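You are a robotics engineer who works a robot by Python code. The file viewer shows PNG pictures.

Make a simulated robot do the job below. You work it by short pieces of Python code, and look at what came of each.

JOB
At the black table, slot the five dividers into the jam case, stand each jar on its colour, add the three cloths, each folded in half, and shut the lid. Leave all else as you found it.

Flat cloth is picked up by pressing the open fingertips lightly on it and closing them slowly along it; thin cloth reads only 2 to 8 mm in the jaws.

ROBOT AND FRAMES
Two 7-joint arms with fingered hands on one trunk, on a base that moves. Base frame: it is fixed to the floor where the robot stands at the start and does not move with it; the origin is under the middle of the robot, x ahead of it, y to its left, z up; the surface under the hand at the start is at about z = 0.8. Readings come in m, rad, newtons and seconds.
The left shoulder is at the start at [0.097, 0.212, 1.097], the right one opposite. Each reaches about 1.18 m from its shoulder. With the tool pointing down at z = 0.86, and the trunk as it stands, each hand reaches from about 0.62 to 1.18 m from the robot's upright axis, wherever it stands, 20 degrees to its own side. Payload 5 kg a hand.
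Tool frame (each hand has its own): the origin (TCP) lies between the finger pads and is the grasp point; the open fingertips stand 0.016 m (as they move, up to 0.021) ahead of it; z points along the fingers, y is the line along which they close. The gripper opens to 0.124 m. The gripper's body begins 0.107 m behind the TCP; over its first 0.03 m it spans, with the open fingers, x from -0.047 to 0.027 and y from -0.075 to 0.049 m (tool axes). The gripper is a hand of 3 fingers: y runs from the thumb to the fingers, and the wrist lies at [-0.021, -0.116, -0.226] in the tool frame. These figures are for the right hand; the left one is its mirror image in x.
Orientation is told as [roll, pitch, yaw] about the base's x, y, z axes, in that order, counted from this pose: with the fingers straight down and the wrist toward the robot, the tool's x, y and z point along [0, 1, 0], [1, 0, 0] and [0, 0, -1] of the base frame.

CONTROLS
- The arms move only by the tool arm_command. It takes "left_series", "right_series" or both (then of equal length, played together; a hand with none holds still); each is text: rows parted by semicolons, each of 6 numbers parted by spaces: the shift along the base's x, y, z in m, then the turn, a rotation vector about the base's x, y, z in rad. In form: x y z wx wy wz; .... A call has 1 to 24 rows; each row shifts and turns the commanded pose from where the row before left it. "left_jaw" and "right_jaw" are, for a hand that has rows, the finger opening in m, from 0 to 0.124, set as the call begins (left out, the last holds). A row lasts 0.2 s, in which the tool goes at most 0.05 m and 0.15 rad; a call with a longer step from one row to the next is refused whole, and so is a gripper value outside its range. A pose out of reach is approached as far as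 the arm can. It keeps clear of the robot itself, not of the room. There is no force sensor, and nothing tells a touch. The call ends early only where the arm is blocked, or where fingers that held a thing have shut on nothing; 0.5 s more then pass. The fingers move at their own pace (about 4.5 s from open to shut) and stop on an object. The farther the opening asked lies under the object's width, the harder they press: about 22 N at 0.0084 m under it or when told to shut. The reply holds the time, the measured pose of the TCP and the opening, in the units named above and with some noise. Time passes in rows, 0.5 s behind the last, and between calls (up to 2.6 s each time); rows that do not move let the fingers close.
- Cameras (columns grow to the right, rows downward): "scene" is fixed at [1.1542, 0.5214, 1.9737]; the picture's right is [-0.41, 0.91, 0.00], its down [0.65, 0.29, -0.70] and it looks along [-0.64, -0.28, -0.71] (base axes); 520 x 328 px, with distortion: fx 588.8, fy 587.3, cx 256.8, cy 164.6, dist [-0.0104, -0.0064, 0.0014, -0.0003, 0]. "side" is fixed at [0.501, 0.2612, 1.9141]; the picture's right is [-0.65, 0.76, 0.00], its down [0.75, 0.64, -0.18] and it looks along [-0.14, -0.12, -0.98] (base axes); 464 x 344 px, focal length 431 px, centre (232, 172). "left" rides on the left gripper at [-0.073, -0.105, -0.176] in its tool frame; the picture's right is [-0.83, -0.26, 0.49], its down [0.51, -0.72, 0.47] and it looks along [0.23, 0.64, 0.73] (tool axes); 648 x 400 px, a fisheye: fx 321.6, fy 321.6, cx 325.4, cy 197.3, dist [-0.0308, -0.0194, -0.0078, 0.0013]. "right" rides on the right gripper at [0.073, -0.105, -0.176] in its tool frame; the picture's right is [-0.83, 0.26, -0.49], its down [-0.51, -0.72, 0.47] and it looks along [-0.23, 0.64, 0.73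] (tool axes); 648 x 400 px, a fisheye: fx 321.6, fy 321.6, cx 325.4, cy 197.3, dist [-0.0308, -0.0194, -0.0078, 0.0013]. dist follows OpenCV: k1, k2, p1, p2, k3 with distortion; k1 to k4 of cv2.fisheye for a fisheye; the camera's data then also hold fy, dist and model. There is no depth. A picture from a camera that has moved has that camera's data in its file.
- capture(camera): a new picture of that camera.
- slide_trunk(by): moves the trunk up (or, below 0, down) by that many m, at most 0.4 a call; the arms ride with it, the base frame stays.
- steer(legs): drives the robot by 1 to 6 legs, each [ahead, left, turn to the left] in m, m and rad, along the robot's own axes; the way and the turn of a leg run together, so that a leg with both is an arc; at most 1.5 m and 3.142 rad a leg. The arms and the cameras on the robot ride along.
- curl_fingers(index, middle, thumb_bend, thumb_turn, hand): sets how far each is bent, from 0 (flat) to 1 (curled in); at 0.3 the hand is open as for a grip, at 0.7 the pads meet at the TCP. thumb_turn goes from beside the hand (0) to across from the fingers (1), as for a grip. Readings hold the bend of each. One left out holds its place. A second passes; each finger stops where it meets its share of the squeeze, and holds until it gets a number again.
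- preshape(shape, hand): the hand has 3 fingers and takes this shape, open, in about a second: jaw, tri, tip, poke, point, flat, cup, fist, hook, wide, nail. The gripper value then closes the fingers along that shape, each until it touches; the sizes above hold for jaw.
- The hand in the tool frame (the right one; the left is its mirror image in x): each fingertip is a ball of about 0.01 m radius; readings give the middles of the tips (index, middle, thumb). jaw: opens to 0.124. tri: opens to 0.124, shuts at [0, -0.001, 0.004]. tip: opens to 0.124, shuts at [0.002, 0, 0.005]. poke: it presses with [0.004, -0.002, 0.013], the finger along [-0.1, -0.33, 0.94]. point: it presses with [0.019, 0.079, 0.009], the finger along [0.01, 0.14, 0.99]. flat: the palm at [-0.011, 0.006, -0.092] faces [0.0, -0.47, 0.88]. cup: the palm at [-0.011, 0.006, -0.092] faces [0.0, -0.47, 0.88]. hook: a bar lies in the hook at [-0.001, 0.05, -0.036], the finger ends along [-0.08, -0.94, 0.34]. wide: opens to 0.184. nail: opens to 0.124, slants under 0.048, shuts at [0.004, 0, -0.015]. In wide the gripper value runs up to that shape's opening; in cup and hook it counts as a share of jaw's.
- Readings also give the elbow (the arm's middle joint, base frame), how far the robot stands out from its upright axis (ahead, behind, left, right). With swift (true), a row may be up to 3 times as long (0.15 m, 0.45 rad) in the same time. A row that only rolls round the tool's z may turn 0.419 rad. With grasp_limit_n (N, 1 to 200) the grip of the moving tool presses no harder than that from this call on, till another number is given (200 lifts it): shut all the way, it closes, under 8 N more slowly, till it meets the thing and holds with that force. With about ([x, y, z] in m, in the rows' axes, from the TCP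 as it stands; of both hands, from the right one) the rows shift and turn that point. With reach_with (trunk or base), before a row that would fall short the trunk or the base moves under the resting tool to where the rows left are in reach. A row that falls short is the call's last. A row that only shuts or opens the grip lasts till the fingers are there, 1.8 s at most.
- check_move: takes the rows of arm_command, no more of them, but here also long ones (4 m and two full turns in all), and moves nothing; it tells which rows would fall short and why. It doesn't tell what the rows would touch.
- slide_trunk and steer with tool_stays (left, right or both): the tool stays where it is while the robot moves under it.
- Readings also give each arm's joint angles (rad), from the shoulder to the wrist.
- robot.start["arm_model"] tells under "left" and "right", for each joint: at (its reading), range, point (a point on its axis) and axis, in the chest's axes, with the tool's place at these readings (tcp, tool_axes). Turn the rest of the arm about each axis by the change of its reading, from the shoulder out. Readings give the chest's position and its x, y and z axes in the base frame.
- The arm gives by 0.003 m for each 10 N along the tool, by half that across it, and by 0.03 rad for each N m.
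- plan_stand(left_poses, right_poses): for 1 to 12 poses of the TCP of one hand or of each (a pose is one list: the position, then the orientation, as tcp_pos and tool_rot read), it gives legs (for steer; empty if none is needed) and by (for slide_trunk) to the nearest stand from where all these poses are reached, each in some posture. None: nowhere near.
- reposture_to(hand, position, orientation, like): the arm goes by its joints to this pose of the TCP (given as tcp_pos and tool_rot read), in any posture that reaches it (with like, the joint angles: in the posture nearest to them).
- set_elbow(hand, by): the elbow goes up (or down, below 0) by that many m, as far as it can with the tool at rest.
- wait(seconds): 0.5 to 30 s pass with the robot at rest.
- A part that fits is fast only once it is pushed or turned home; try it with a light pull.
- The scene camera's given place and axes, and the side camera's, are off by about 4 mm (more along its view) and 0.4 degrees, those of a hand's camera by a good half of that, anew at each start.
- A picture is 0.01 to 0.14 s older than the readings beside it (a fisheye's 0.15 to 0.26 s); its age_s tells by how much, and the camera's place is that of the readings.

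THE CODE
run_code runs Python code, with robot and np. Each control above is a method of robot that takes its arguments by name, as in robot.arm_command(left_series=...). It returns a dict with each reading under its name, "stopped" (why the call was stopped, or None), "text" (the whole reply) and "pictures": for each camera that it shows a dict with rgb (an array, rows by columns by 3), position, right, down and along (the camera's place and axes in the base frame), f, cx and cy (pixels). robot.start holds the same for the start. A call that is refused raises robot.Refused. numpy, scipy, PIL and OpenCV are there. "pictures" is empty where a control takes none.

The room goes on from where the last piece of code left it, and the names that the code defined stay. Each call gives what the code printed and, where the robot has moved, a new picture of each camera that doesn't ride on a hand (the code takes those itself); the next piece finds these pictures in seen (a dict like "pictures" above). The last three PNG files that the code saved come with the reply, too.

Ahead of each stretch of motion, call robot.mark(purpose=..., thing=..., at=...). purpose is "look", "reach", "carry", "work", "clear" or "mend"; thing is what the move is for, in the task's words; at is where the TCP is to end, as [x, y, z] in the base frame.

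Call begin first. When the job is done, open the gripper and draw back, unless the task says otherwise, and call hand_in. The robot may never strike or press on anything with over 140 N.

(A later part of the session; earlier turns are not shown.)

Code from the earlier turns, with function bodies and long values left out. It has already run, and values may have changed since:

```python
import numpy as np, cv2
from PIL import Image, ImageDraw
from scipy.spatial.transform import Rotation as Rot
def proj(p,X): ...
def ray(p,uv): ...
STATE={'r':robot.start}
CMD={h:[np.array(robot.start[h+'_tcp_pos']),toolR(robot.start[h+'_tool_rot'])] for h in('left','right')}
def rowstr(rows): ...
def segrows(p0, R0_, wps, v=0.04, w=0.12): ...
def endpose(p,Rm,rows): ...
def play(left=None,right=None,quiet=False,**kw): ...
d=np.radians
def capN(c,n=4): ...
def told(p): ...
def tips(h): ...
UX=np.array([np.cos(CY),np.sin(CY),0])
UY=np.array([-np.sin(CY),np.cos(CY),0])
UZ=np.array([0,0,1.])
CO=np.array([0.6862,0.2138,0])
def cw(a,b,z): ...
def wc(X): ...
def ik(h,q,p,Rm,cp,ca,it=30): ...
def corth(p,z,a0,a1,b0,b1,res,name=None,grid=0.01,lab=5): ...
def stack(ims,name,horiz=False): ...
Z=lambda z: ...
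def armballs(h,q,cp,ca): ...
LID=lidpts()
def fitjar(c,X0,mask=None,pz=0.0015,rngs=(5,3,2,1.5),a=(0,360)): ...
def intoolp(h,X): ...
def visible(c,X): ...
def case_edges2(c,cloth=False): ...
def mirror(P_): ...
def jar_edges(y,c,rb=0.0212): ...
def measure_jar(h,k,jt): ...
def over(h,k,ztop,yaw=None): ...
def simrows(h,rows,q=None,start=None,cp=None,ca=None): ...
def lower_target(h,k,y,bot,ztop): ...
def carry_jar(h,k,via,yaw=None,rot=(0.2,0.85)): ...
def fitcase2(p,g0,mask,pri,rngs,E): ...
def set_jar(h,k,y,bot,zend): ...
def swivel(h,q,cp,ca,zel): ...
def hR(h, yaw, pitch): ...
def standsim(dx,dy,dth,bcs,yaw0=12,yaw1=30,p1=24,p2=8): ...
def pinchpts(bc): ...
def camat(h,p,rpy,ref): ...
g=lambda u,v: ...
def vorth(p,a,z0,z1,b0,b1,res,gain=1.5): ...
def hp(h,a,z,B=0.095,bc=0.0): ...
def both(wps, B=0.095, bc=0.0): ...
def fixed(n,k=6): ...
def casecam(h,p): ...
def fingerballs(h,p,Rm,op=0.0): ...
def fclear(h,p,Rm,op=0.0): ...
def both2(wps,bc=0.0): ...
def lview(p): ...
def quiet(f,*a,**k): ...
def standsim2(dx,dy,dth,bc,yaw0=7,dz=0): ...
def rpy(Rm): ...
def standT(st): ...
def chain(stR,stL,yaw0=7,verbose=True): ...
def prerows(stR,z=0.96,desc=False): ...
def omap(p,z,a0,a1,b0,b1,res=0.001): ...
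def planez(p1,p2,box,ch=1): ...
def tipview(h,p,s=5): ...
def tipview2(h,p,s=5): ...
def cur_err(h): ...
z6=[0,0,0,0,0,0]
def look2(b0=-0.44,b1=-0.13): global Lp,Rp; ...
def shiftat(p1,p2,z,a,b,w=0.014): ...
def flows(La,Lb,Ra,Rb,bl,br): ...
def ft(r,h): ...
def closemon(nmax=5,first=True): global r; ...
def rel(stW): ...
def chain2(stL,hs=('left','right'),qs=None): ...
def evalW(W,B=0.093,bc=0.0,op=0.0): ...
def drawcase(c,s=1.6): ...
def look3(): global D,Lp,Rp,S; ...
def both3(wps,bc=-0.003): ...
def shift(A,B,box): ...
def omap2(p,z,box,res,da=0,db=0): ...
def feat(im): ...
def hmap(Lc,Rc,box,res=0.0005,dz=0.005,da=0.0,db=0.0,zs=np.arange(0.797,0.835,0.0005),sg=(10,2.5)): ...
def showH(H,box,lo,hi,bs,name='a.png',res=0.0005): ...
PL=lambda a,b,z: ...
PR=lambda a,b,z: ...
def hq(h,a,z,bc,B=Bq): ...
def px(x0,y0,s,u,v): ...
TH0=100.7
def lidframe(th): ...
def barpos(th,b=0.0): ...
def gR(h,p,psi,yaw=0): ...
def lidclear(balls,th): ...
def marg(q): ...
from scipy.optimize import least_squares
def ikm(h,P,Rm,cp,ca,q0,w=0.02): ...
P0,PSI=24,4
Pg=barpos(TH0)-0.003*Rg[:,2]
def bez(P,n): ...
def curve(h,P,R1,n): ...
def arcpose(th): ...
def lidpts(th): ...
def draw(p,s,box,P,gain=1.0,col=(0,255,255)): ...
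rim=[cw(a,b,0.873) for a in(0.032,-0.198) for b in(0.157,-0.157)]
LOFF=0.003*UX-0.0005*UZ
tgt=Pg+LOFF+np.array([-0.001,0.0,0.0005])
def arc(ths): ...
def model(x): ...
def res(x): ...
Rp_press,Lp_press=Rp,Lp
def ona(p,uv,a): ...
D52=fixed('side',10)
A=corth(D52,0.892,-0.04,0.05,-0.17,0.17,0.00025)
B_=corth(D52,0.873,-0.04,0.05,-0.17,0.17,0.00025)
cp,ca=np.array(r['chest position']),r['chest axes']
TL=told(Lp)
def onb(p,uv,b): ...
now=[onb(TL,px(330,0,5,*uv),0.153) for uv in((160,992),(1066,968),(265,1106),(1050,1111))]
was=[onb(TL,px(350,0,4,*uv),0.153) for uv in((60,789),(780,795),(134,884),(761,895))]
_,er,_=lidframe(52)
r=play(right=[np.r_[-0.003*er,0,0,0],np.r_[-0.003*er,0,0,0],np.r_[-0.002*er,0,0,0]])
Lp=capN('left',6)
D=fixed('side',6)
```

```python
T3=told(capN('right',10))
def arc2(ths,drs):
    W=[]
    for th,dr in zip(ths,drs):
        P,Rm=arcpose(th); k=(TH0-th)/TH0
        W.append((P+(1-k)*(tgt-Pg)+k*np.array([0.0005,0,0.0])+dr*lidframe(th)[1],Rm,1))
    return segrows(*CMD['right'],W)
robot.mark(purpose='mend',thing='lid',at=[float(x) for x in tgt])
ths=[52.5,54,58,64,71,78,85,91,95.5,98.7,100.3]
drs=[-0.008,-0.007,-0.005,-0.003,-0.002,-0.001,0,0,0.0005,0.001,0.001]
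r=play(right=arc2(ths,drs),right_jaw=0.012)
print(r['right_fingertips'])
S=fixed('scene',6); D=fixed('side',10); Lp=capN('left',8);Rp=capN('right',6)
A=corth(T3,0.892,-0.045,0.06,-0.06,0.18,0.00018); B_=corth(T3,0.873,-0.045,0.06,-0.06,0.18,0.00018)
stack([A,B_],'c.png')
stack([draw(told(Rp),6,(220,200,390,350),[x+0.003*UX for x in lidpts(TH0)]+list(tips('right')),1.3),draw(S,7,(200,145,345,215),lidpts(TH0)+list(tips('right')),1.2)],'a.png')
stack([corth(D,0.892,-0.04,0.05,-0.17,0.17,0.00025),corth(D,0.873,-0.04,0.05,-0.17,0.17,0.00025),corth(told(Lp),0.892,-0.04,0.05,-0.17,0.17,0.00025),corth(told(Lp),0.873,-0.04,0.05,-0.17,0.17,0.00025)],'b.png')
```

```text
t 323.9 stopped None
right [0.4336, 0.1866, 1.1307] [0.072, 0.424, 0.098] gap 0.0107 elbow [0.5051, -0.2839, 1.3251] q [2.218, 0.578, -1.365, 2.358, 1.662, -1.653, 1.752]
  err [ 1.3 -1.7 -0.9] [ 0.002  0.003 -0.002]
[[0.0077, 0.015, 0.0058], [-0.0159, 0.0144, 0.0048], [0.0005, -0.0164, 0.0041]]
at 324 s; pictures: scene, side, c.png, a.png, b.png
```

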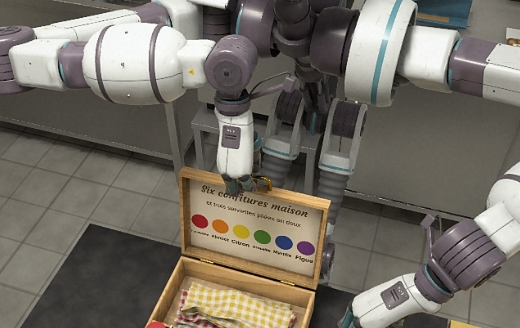

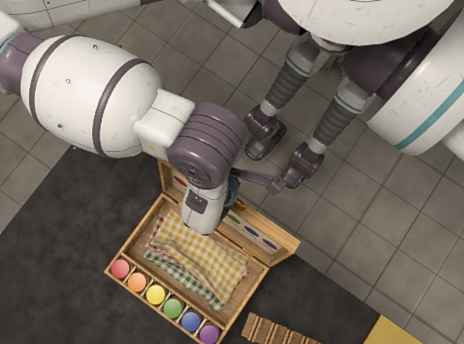

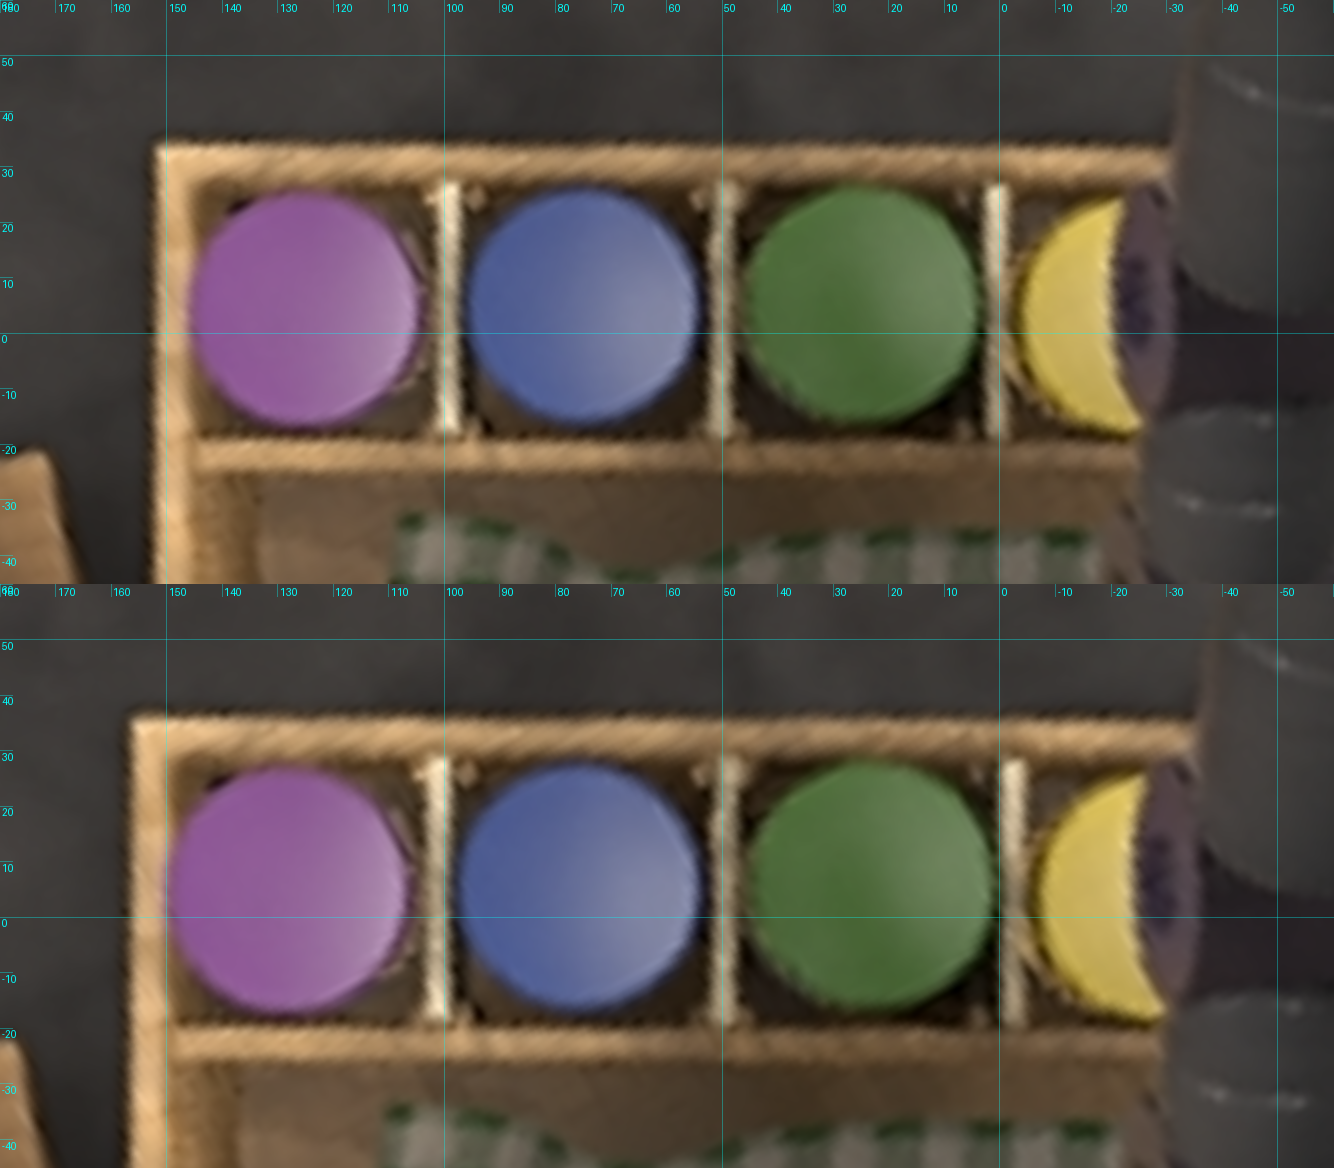

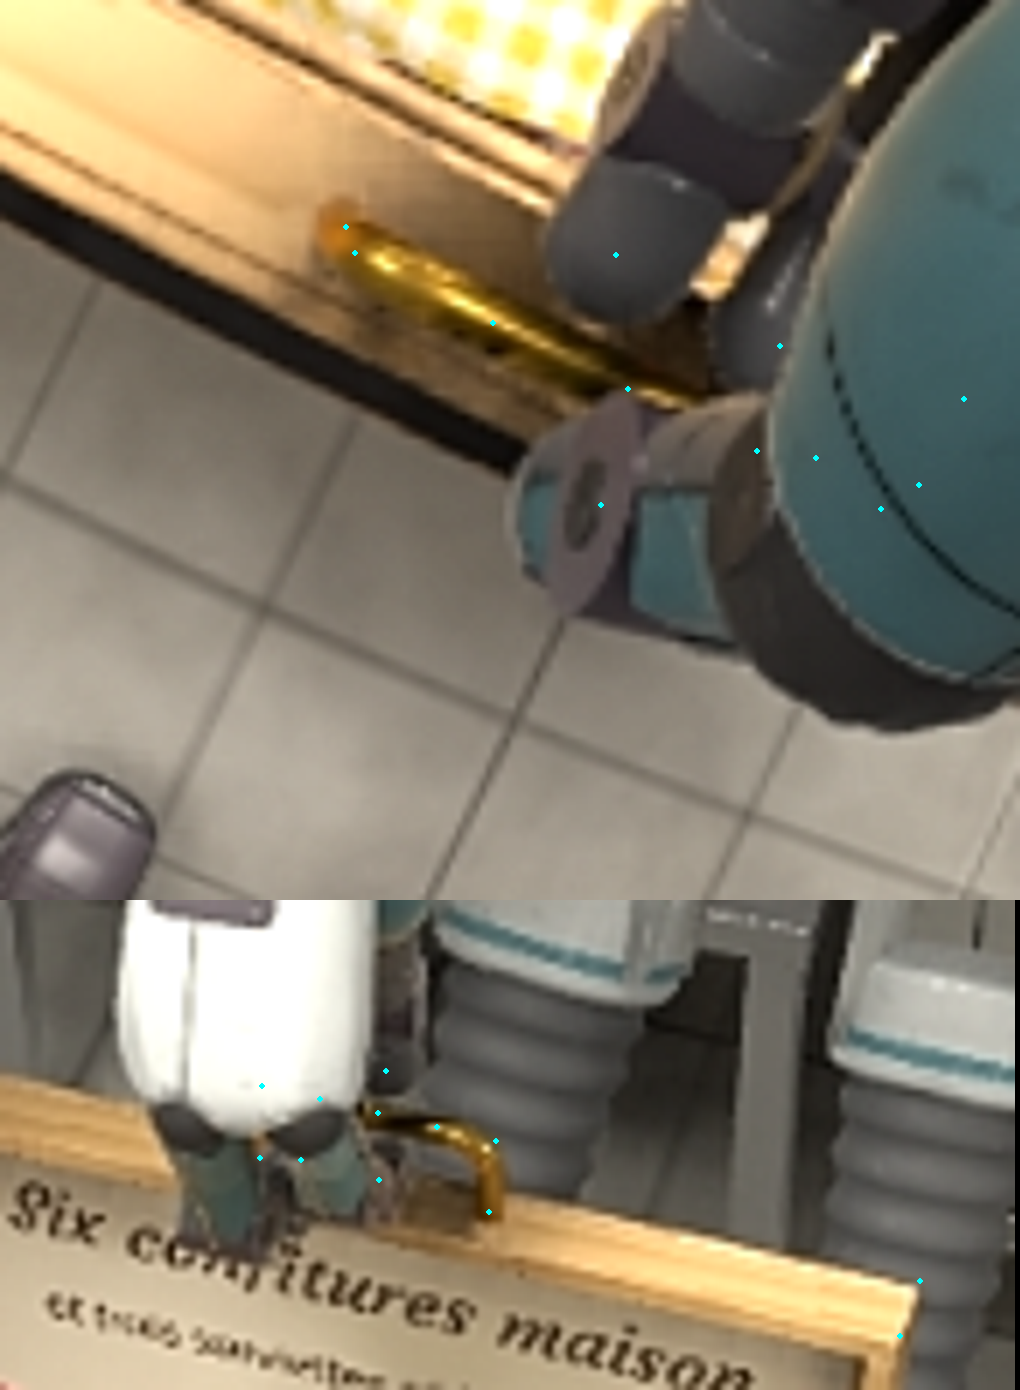

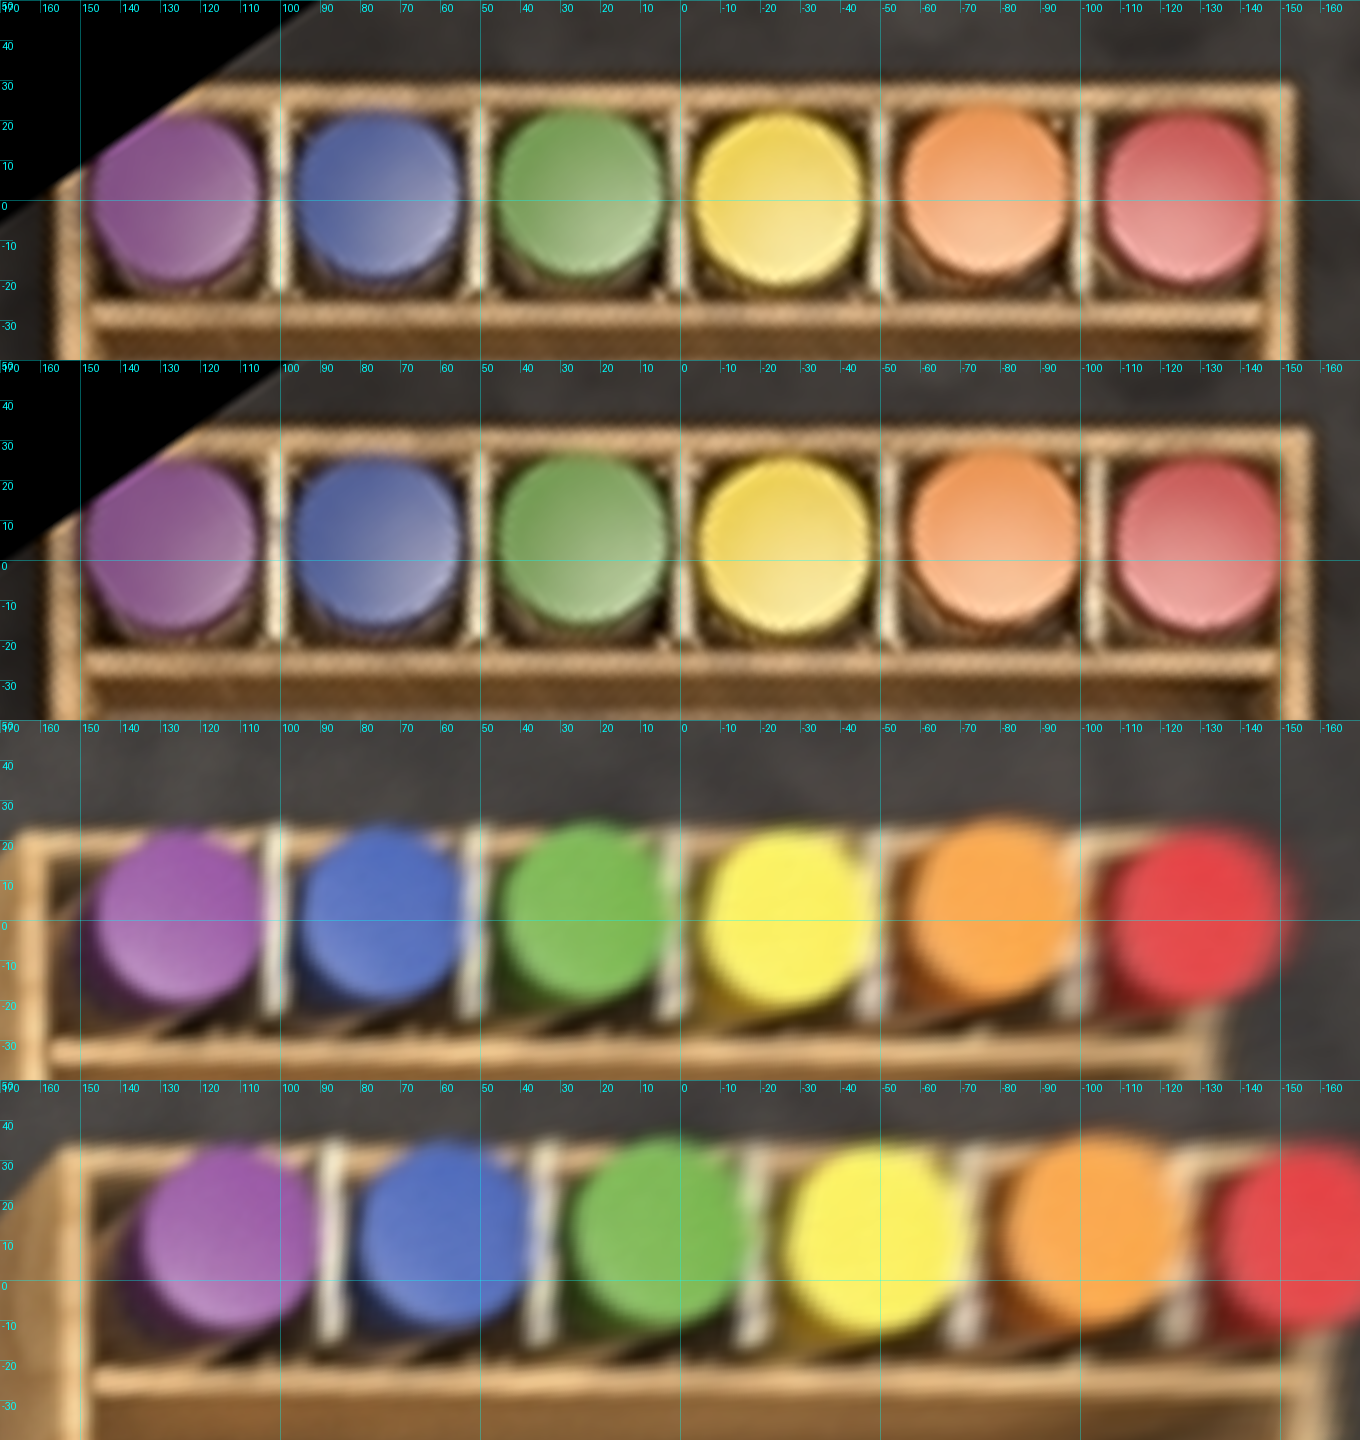

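```python
def lorth(p,th,n,r0,r1,b0,b1,res,gain=1.0):
    o,er,en=lidframe(th); Rr,Bb=np.meshgrid(np.arange(r1,r0,-res),np.arange(b0,b1,res),indexing='ij')
    X=o+n*en+Rr[...,None]*er+Bb[...,None]*UY; uv=proj(p,X).astype(np.float32)
    im=cv2.remap(np.clip(p['rgb']*gain,0,255).astype(np.uint8),uv[...,0],uv[...,1],cv2.INTER_CUBIC); I=Image.fromarray(im); dd=ImageDraw.Draw(I,'RGBA')
    for v in np.arange(np.ceil(r0*100)/100,r1,0.01): y=(r1-v)/res; dd.line([(0,y),(12,y)],fill=(0,255,255,255)); dd.text((14,y-5),'%d'%round(v*1000),fill=(0,255,255,255))
    for v in np.arange(np.ceil(b0*100)/100,b1,0.01): x=(v-b0)/res; dd.line([(x,0),(x,10)],fill=(0,255,255,255)); dd.text((x+2,2),'%d'%round(v*1000),fill=(0,255,255,255))
    return I
S=fixed('scene',12)
stack([lorth(S,TH0,0,0.195,0.265,-0.175,0.175,0.00025),lorth(S,TH0,0,-0.02,0.05,-0.175,0.175,0.00025)],'a.png')
TLP=told(Lp_press)
print([np.round(onb(TLP,px(320,60,5,*uv),0.153),4) for uv in((126,605),(168,661),(204,692),(1114,603),(1104,664),(312,805),(1095,803))])
# circle fits of the caps
from scipy.ndimage import map_coordinates, gaussian_filter
def capfit(p,b,a0=0.002,z=0.892,angs=np.arange(0,360,6)):
    img=p['rgb'].astype(float); c=np.array([a0,b])
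    for it in range(3):
        E=[]
        for an in angs:
            u=np.array([np.cos(d(an)),np.sin(d(an))]); rs=np.arange(0.014,0.027,0.0001)
            X=CO+(c[0]+rs[:,None]*u[0])*UX+(c[1]+rs[:,None]*u[1])*UY+z*UZ; uv=proj(p,X)
            v=np.stack([map_coordinates(img[...,k],[uv[:,1],uv[:,0]],order=3,prefilter=False) for k in range(3)],1)
            g=np.linalg.norm(np.gradient(v,axis=0),axis=1); m=(rs>0.018)&(rs<0.0235); i=np.argmax(g*m); E.append(c+rs[i]*u)
        E=np.array(E); s=least_squares(lambda x:np.linalg.norm(E-x[:2],axis=1)-x[2],np.r_[c,0.021],loss='soft_l1',f_scale=0.0003); c=s.x[:2]
    return np.round(s.x*1000,2)
names=['purple','blue','green','yellow','orange','red']; BS=[0.126,0.076,0.025,-0.025,-0.076,-0.126]
for n,b in zip(names,BS): print(n,'side',capfit(D,b),'right',capfit(T3,b,0.005) if b>0 else '')
```

```text
[array([0.0373, 0.153 , 0.9163]), array([0.0394, 0.153 , 0.8881]), array([0.0368, 0.153 , 0.8711]), array([-0.1956,  0.153 ,  0.9078]), array([-0.195 ,  0.153 ,  0.8822]), array([0.0334, 0.153 , 0.7991]), array([-0.1986,  0.153 ,  0.809 ])]
purple side [  1.18 125.93  20.86] right [  4.55 125.91  20.79]
blue side [ 2.27 77.13 21.56] right [ 5.72 76.35 21.57]
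green side [ 2.88 26.29 21.53] right [ 5.03 25.67 21.74]
yellow side [  0.23 -24.8   21.05] right 
orange side [  3.36 -76.99  21.35] right 
red side [   2.18 -126.85   21.68] right
at 324 s; pictures: a.png
```

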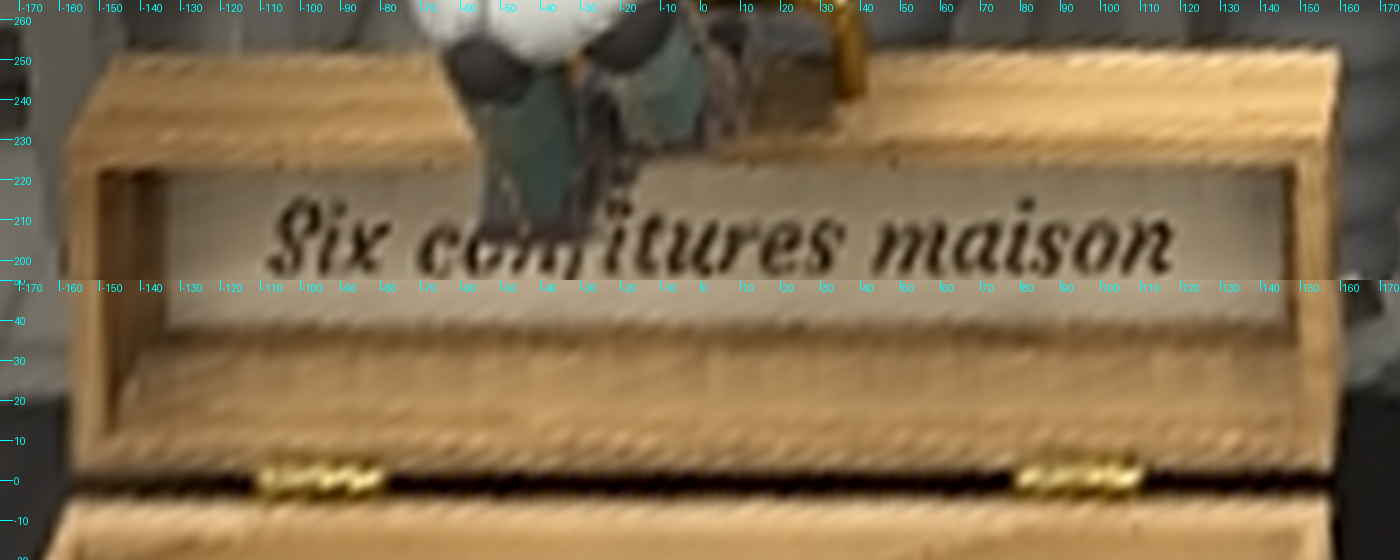

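```python
r=STATE['r']; cp,ca=np.array(r['chest position']),r['chest axes']
RJ=hR('right',0,0)
hov=cw(0.004,-0.123,0.928)
Rn=CMD['right'][1]; pn=CMD['right'][0]
def curve2(h,P,R1,n,rot=(0.15,0.9)):
    p,R0=CMD[h]; rv=Rot.from_matrix(R1@R0.T).as_rotvec()
    return segrows(p,R0,[(x,Rot.from_rotvec(rv*np.clip((s-rot[0])/(rot[1]-rot[0]),0,1)).as_matrix()@R0,1) for x,s in bez([p]+P,n)])
rows=curve2('right',[pn-0.13*Rn[:,2],cw(0.0,-0.12,1.12),hov],RJ,15)
print(np.round(np.linalg.norm(np.array(rows)[:,:3],axis=1),3))
p,Rm=CMD['right']; out=[]
for i,row in enumerate(rows):
    p,Rm=endpose(p,Rm,[row]); op=min(0.058,0.012+0.027*(0.2*(i+1)+0.27))
    out.append(round(min(np.linalg.norm(LID-c,axis=1).min()-rr for c,rr in fingerballs('right',p,Rm,op)),3))
print(out)
m,q=simrows('right',rows)
for b in(-0.126,-0.077,0.026,0.077):
    P=cw(0.003,b+0.003,0.890); rr_=segrows(hov,RJ,[(P,RJ,4)]); simrows('right',rr_,q=q,start=(hov,RJ))
print(robot.check_move(right_series=rowstr(list(rows)+list(segrows(hov,RJ,[(cw(0.003,-0.123,0.89),RJ,1),(cw(0.003,0.08,0.89),RJ,2)]))))['text'])
```

```text
[0.013 0.017 0.02  0.023 0.027 0.032 0.036 0.04  0.042 0.042 0.041 0.037
 0.033 0.027 0.02 ]
[np.float64(0.013), np.float64(0.024), np.float64(0.038), np.float64(0.05), np.float64(0.062), np.float64(0.076), np.float64(0.09), np.float64(0.106), np.float64(0.124), np.float64(0.139), np.float64(0.147), np.float64(0.151), np.float64(0.151), np.float64(0.149), np.float64(0.147)]
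right 15 rows e0.000 elb [ 0.46 -0.36  1.2 ] q [ 1.92  0.78 -1.63  2.1   0.79 -1.31  1.36] up 0.258 fore 0.089 wr 0.072 hand 0.055 cam 0.120
right 4 rows e0.000 elb [ 0.46 -0.36  1.18] q [ 1.87  0.77 -1.66  2.08  0.72 -1.28  1.38] up 0.259 fore 0.077 wr 0.063 hand 0.128 cam 0.112
right 4 rows e0.000 elb [ 0.49 -0.32  1.17] q [ 1.87  0.67 -1.66  2.05  0.71 -1.34  1.44] up 0.236 fore 0.059 wr 0.063 hand 0.128 cam 0.112
right 4 rows e0.000 elb [ 0.53 -0.23  1.16] q [ 1.86  0.45 -1.65  1.97  0.71 -1.43  1.53] up 0.177 fore 0.048 wr 0.062 hand 0.128 cam 0.112
right 4 rows e0.000 elb [ 0.55 -0.18  1.16] q [ 1.86  0.35 -1.65  1.91  0.71 -1.47  1.56] up 0.147 fore 0.051 wr 0.063 hand 0.128 cam 0.112
every row is in reach
right fingertips at the last pose, as now bent (base frame): [[0.697, 0.302, 0.884], [0.699, 0.278, 0.885], [0.666, 0.291, 0.885]]
at 324 s; pictures: scene, side
```

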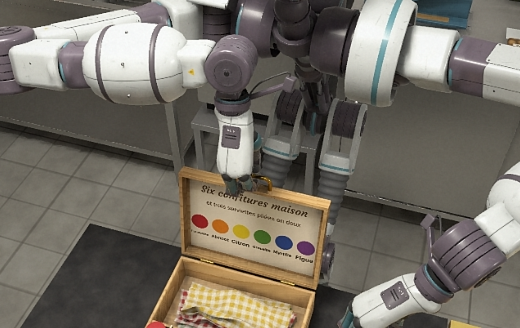

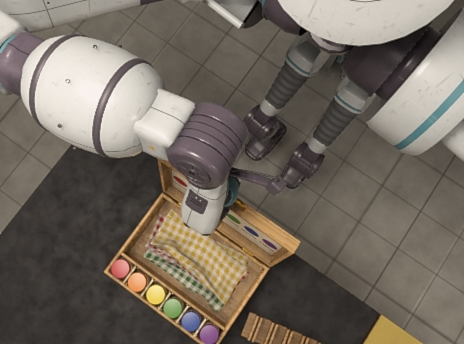

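```python
robot.mark(purpose='mend',thing='jars',at=[float(x) for x in hov])
r=play(right=rows,right_jaw=0.058)
Rp=capN('right',10); T4=told(Rp); Lp=capN('left',6)
print(wc(T4['position']),[np.round(wc(t),4) for t in tips('right')])
stack([corth(T4,0.892,-0.045,0.055,-0.165,0.16,0.00022),corth(T4,0.873,-0.045,0.055,-0.165,0.16,0.00022)],'c.png')
draw(T4,4,(100,40,420,330),list(tips('right')),1.1).save('e.png')
for n,b in zip(names,BS): print(n,capfit(T4,b,0.004))
```

```text
t 327.4 stopped None
right [0.7037, 0.0907, 0.9274] [-0.002, 0.002, 0.098] gap 0.0551 elbow [0.459, -0.3621, 1.1939] q [1.911, 0.775, -1.627, 2.091, 0.787, -1.318, 1.36]
  err [ 1.3 -1.1 -0.6] [-0.002  0.002 -0.001]
[-0.10152148 -0.04948438  1.1049971 ] [array([ 0.0431, -0.1163,  0.9219]), array([ 0.0448, -0.1402,  0.9231]), array([-0.0333, -0.1242,  0.9238])]
purple [  1.32 121.13  20.74]
blue [ 2.23 72.93 21.59]
green [ 2.44 22.36 21.13]
yellow [  0.67 -26.7   21.23]
orange [  2.94 -77.96  20.7 ]
red [   0.6  -127.39   20.93]
at 327 s; pictures: scene, side, c.png, e.png
```

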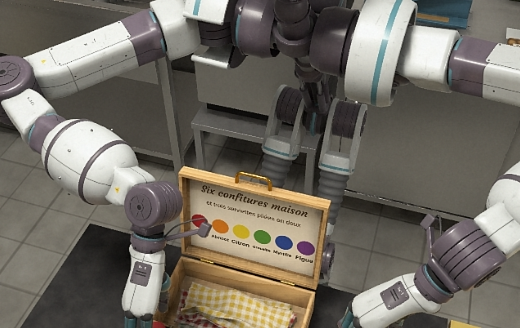

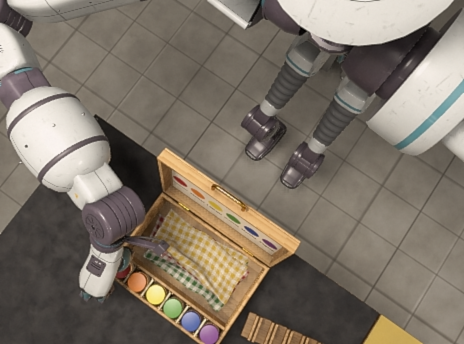

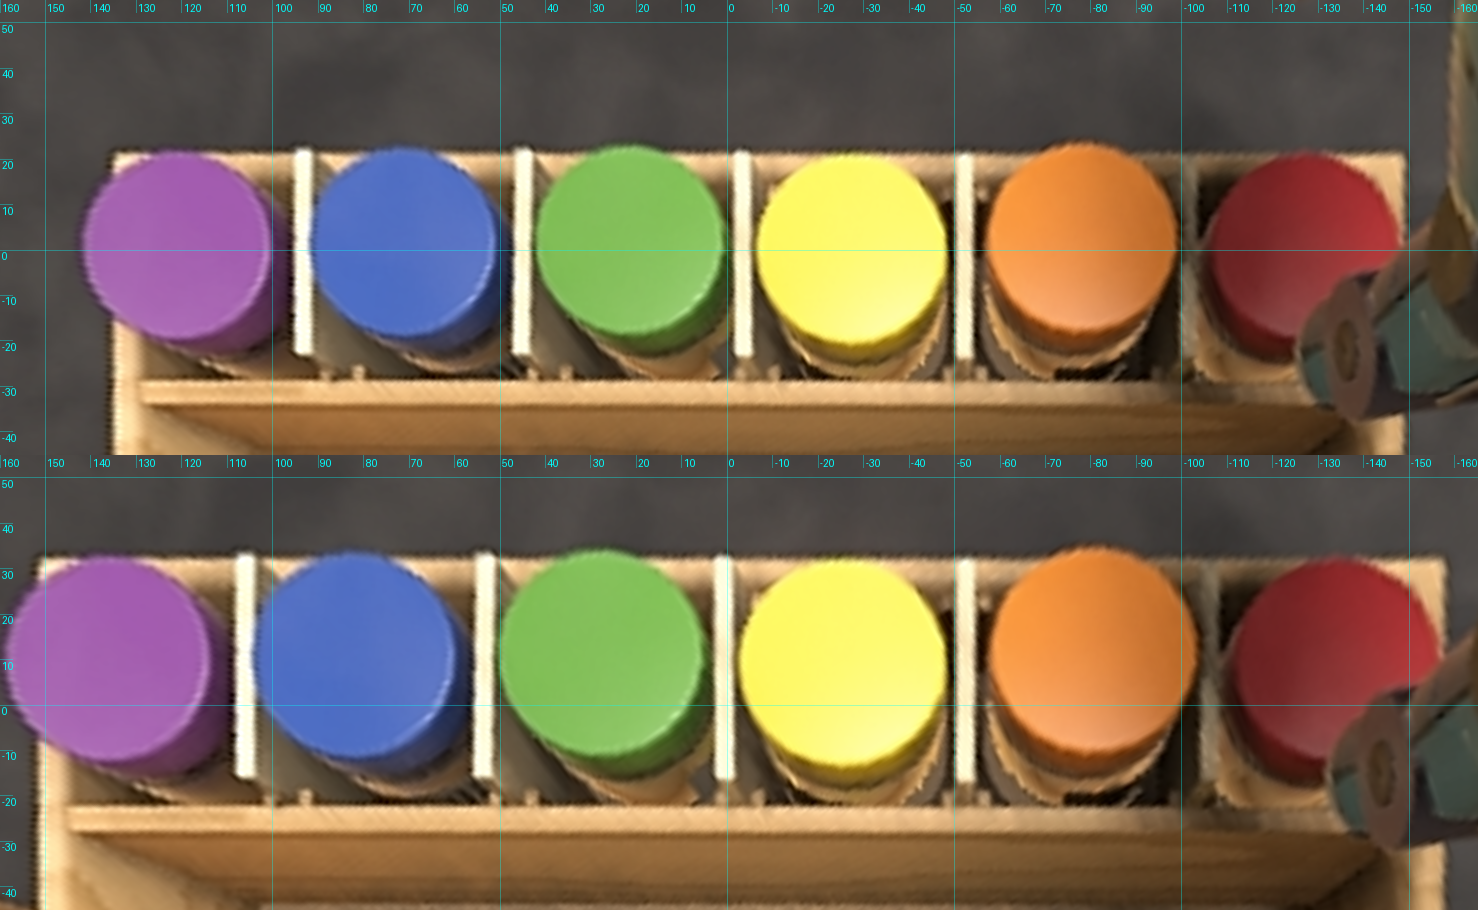

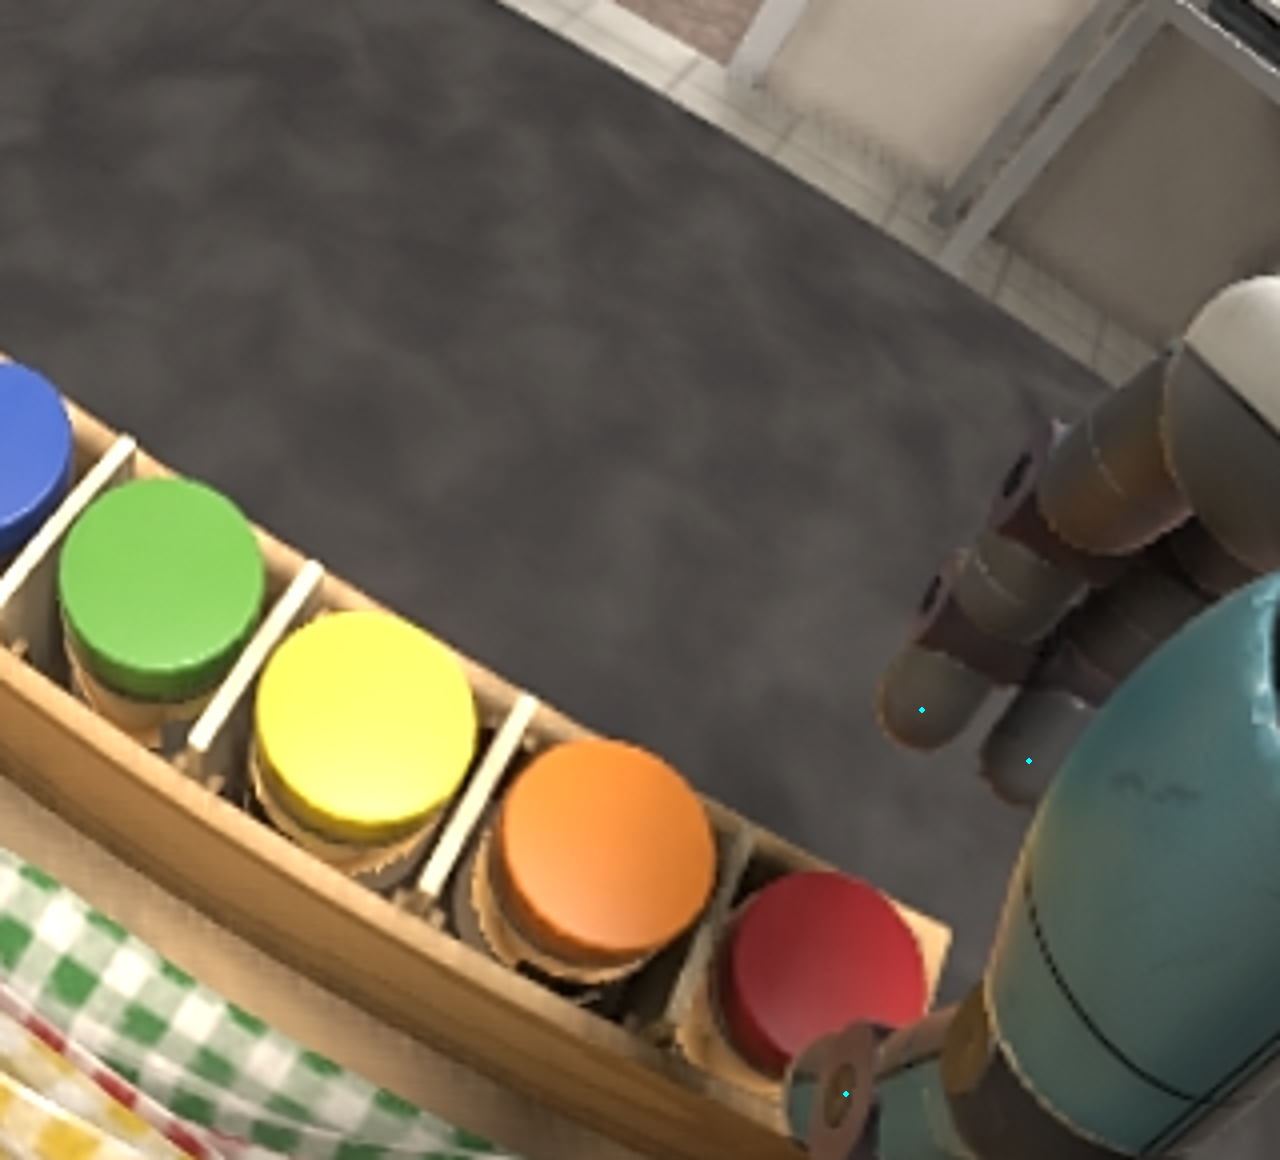

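```python
PO=cw(0.0035,-0.0745,0.889)
robot.mark(purpose='mend',thing='orange jar',at=[float(x) for x in PO-0.0035*UX])
W=[(cw(0.004,-0.105,0.926),RJ,1),(cw(0.0037,-0.085,0.921),RJ,1),(cw(0.0035,-0.076,0.911),RJ,1),(cw(0.0035,-0.0745,0.897),RJ,1),(PO,RJ,1)]
r=play(right=segrows(*CMD['right'],W))
Rp=capN('right',6); T5=told(Rp); Lp=capN('left',6)
print([np.round(wc(t),4) for t in tips('right')])
draw(T5,5,(180,130,400,330),list(tips('right')),1.2).save('e.png')
draw(told(Lp),9,(360,0,480,120),list(tips('right')),1.3).save('f.png')
corth(T5,0.8885,-0.055,0.065,-0.13,0.13,0.0002).save('c.png')
```

```text
t 328.8 stopped None
right [0.6992, 0.1388, 0.8881] [-0.004, 0.002, 0.096] gap 0.0551 elbow [0.484, -0.321, 1.1678] q [1.852, 0.668, -1.653, 2.046, 0.709, -1.337, 1.431]
  err [ 2.1 -1.2 -0.9] [-0.004  0.002 -0.003]
[array([ 0.0434, -0.0681,  0.8826]), array([ 0.045 , -0.092 ,  0.8838]), array([-0.033 , -0.0758,  0.8845])]
at 329 s; pictures: scene, side, e.png, f.png, c.png
```

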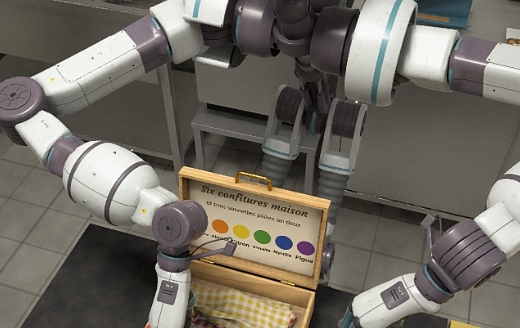

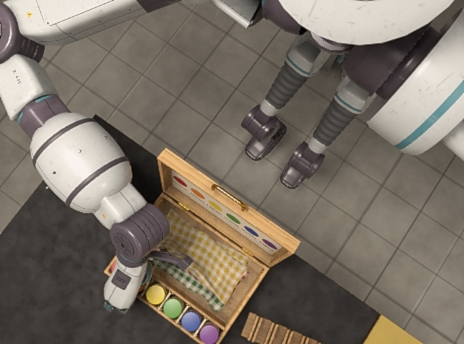

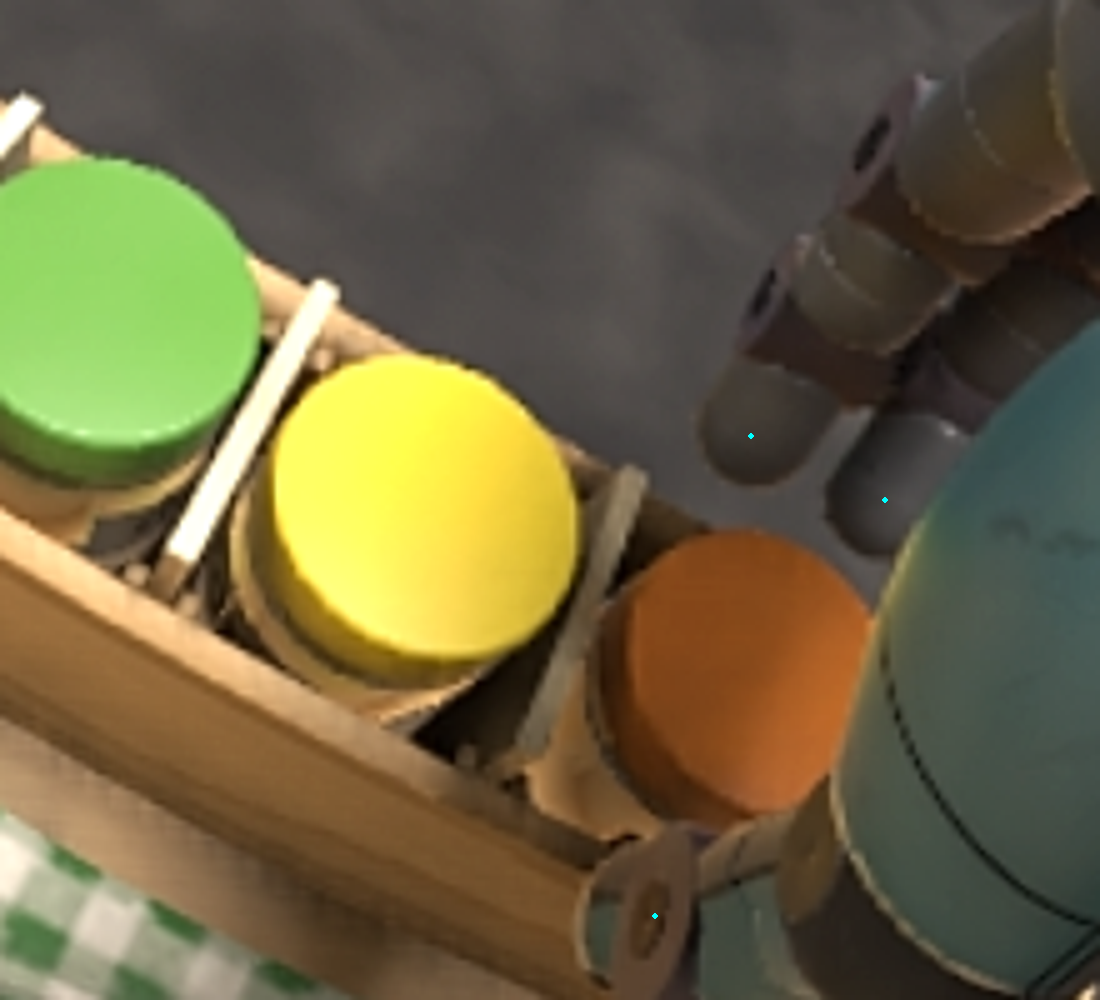

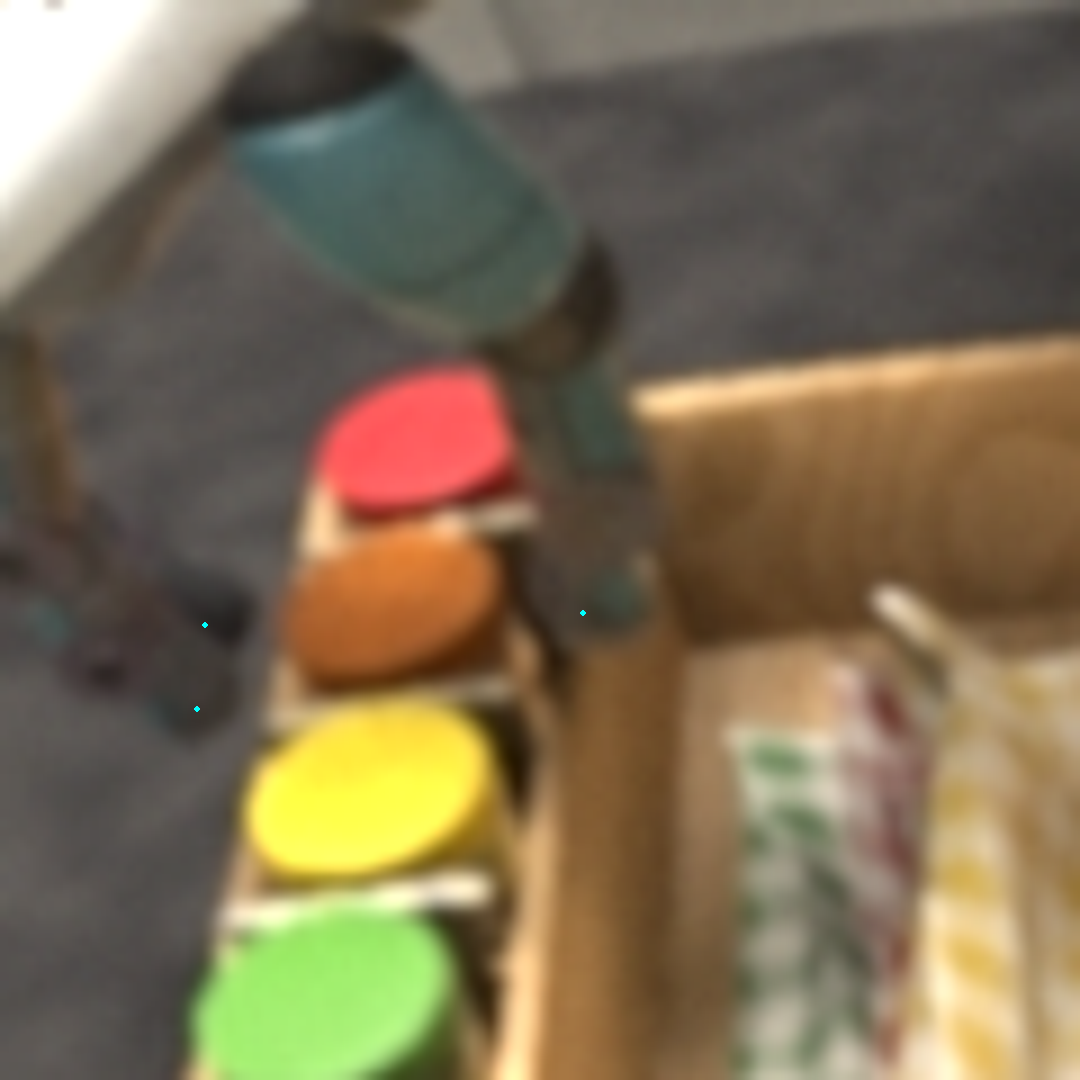

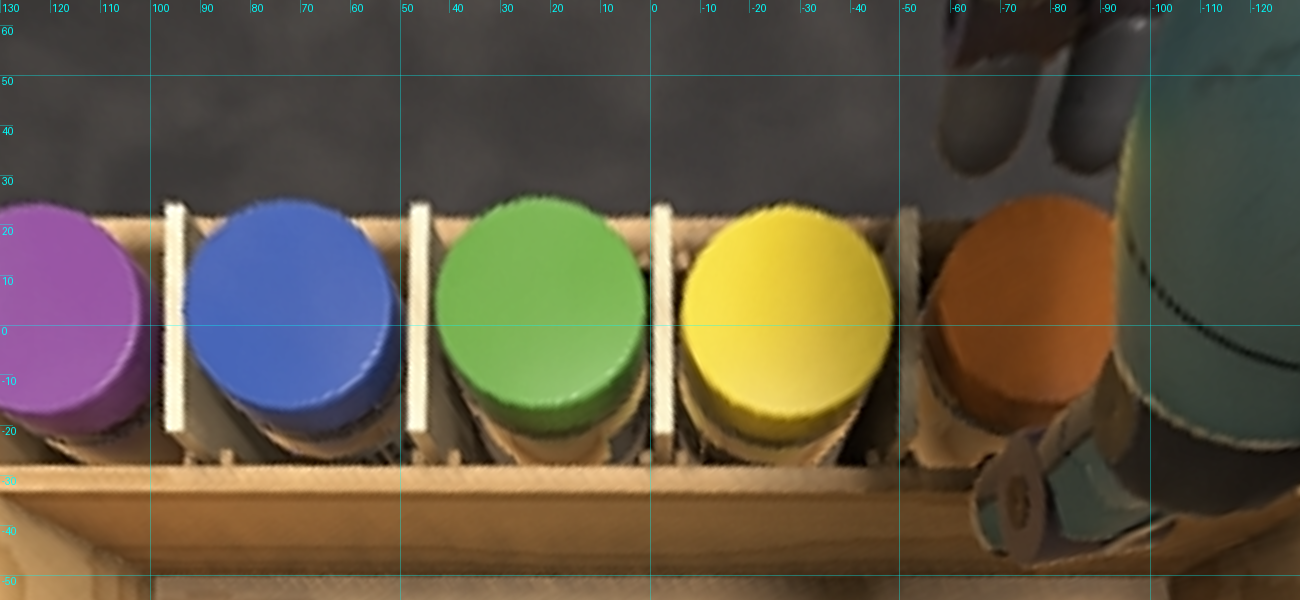

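```python
def edge(T_,name):
    I=corth(T_,0.8885,-0.055,0.065,-0.13,0.13,0.0002); return I
r=play(right=[z6],right_jaw=0.03,grasp_limit_n=12); print(r['right_fingertips'])
Tc=told(capN('right',5))
r=play(right=[np.r_[-0.002*UX,0,0,0],np.r_[-0.0015*UX,0,0,0]]); print(r['right_fingertips'],wc(r['right_tcp_pos']))
Td=told(capN('right',5))
stack([edge(Tc,''),edge(Td,'')],'c.png')
```

```text
t 330.1 stopped None
right [0.6983, 0.1386, 0.8878] [-0.002, 0.002, 0.096] gap 0.0363 elbow [0.484, -0.321, 1.1678] q [1.852, 0.668, -1.653, 2.047, 0.709, -1.337, 1.433]
  err [ 1.2 -1.4 -1.2] [-0.002  0.002 -0.003]
[[0.0079, 0.0274, 0.0048], [-0.0161, 0.0274, 0.0053], [-0.0008, -0.0283, 0.003]]
t 330.9 stopped None
right [0.6954, 0.1384, 0.8877] [-0.002, 0.0, 0.098] gap 0.0355 elbow [0.484, -0.3221, 1.1721] q [1.862, 0.67, -1.667, 2.056, 0.707, -1.335, 1.445]
  err [ 1.8 -1.3 -1.3] [-0.002 -0.    -0.001]
[[0.0088, 0.0271, 0.005], [-0.0147, 0.0272, 0.0049], [-0.0008, -0.0283, 0.003]] [ 0.0016658  -0.07594093  0.8877    ]
at 331 s; pictures: scene, side, c.png
```

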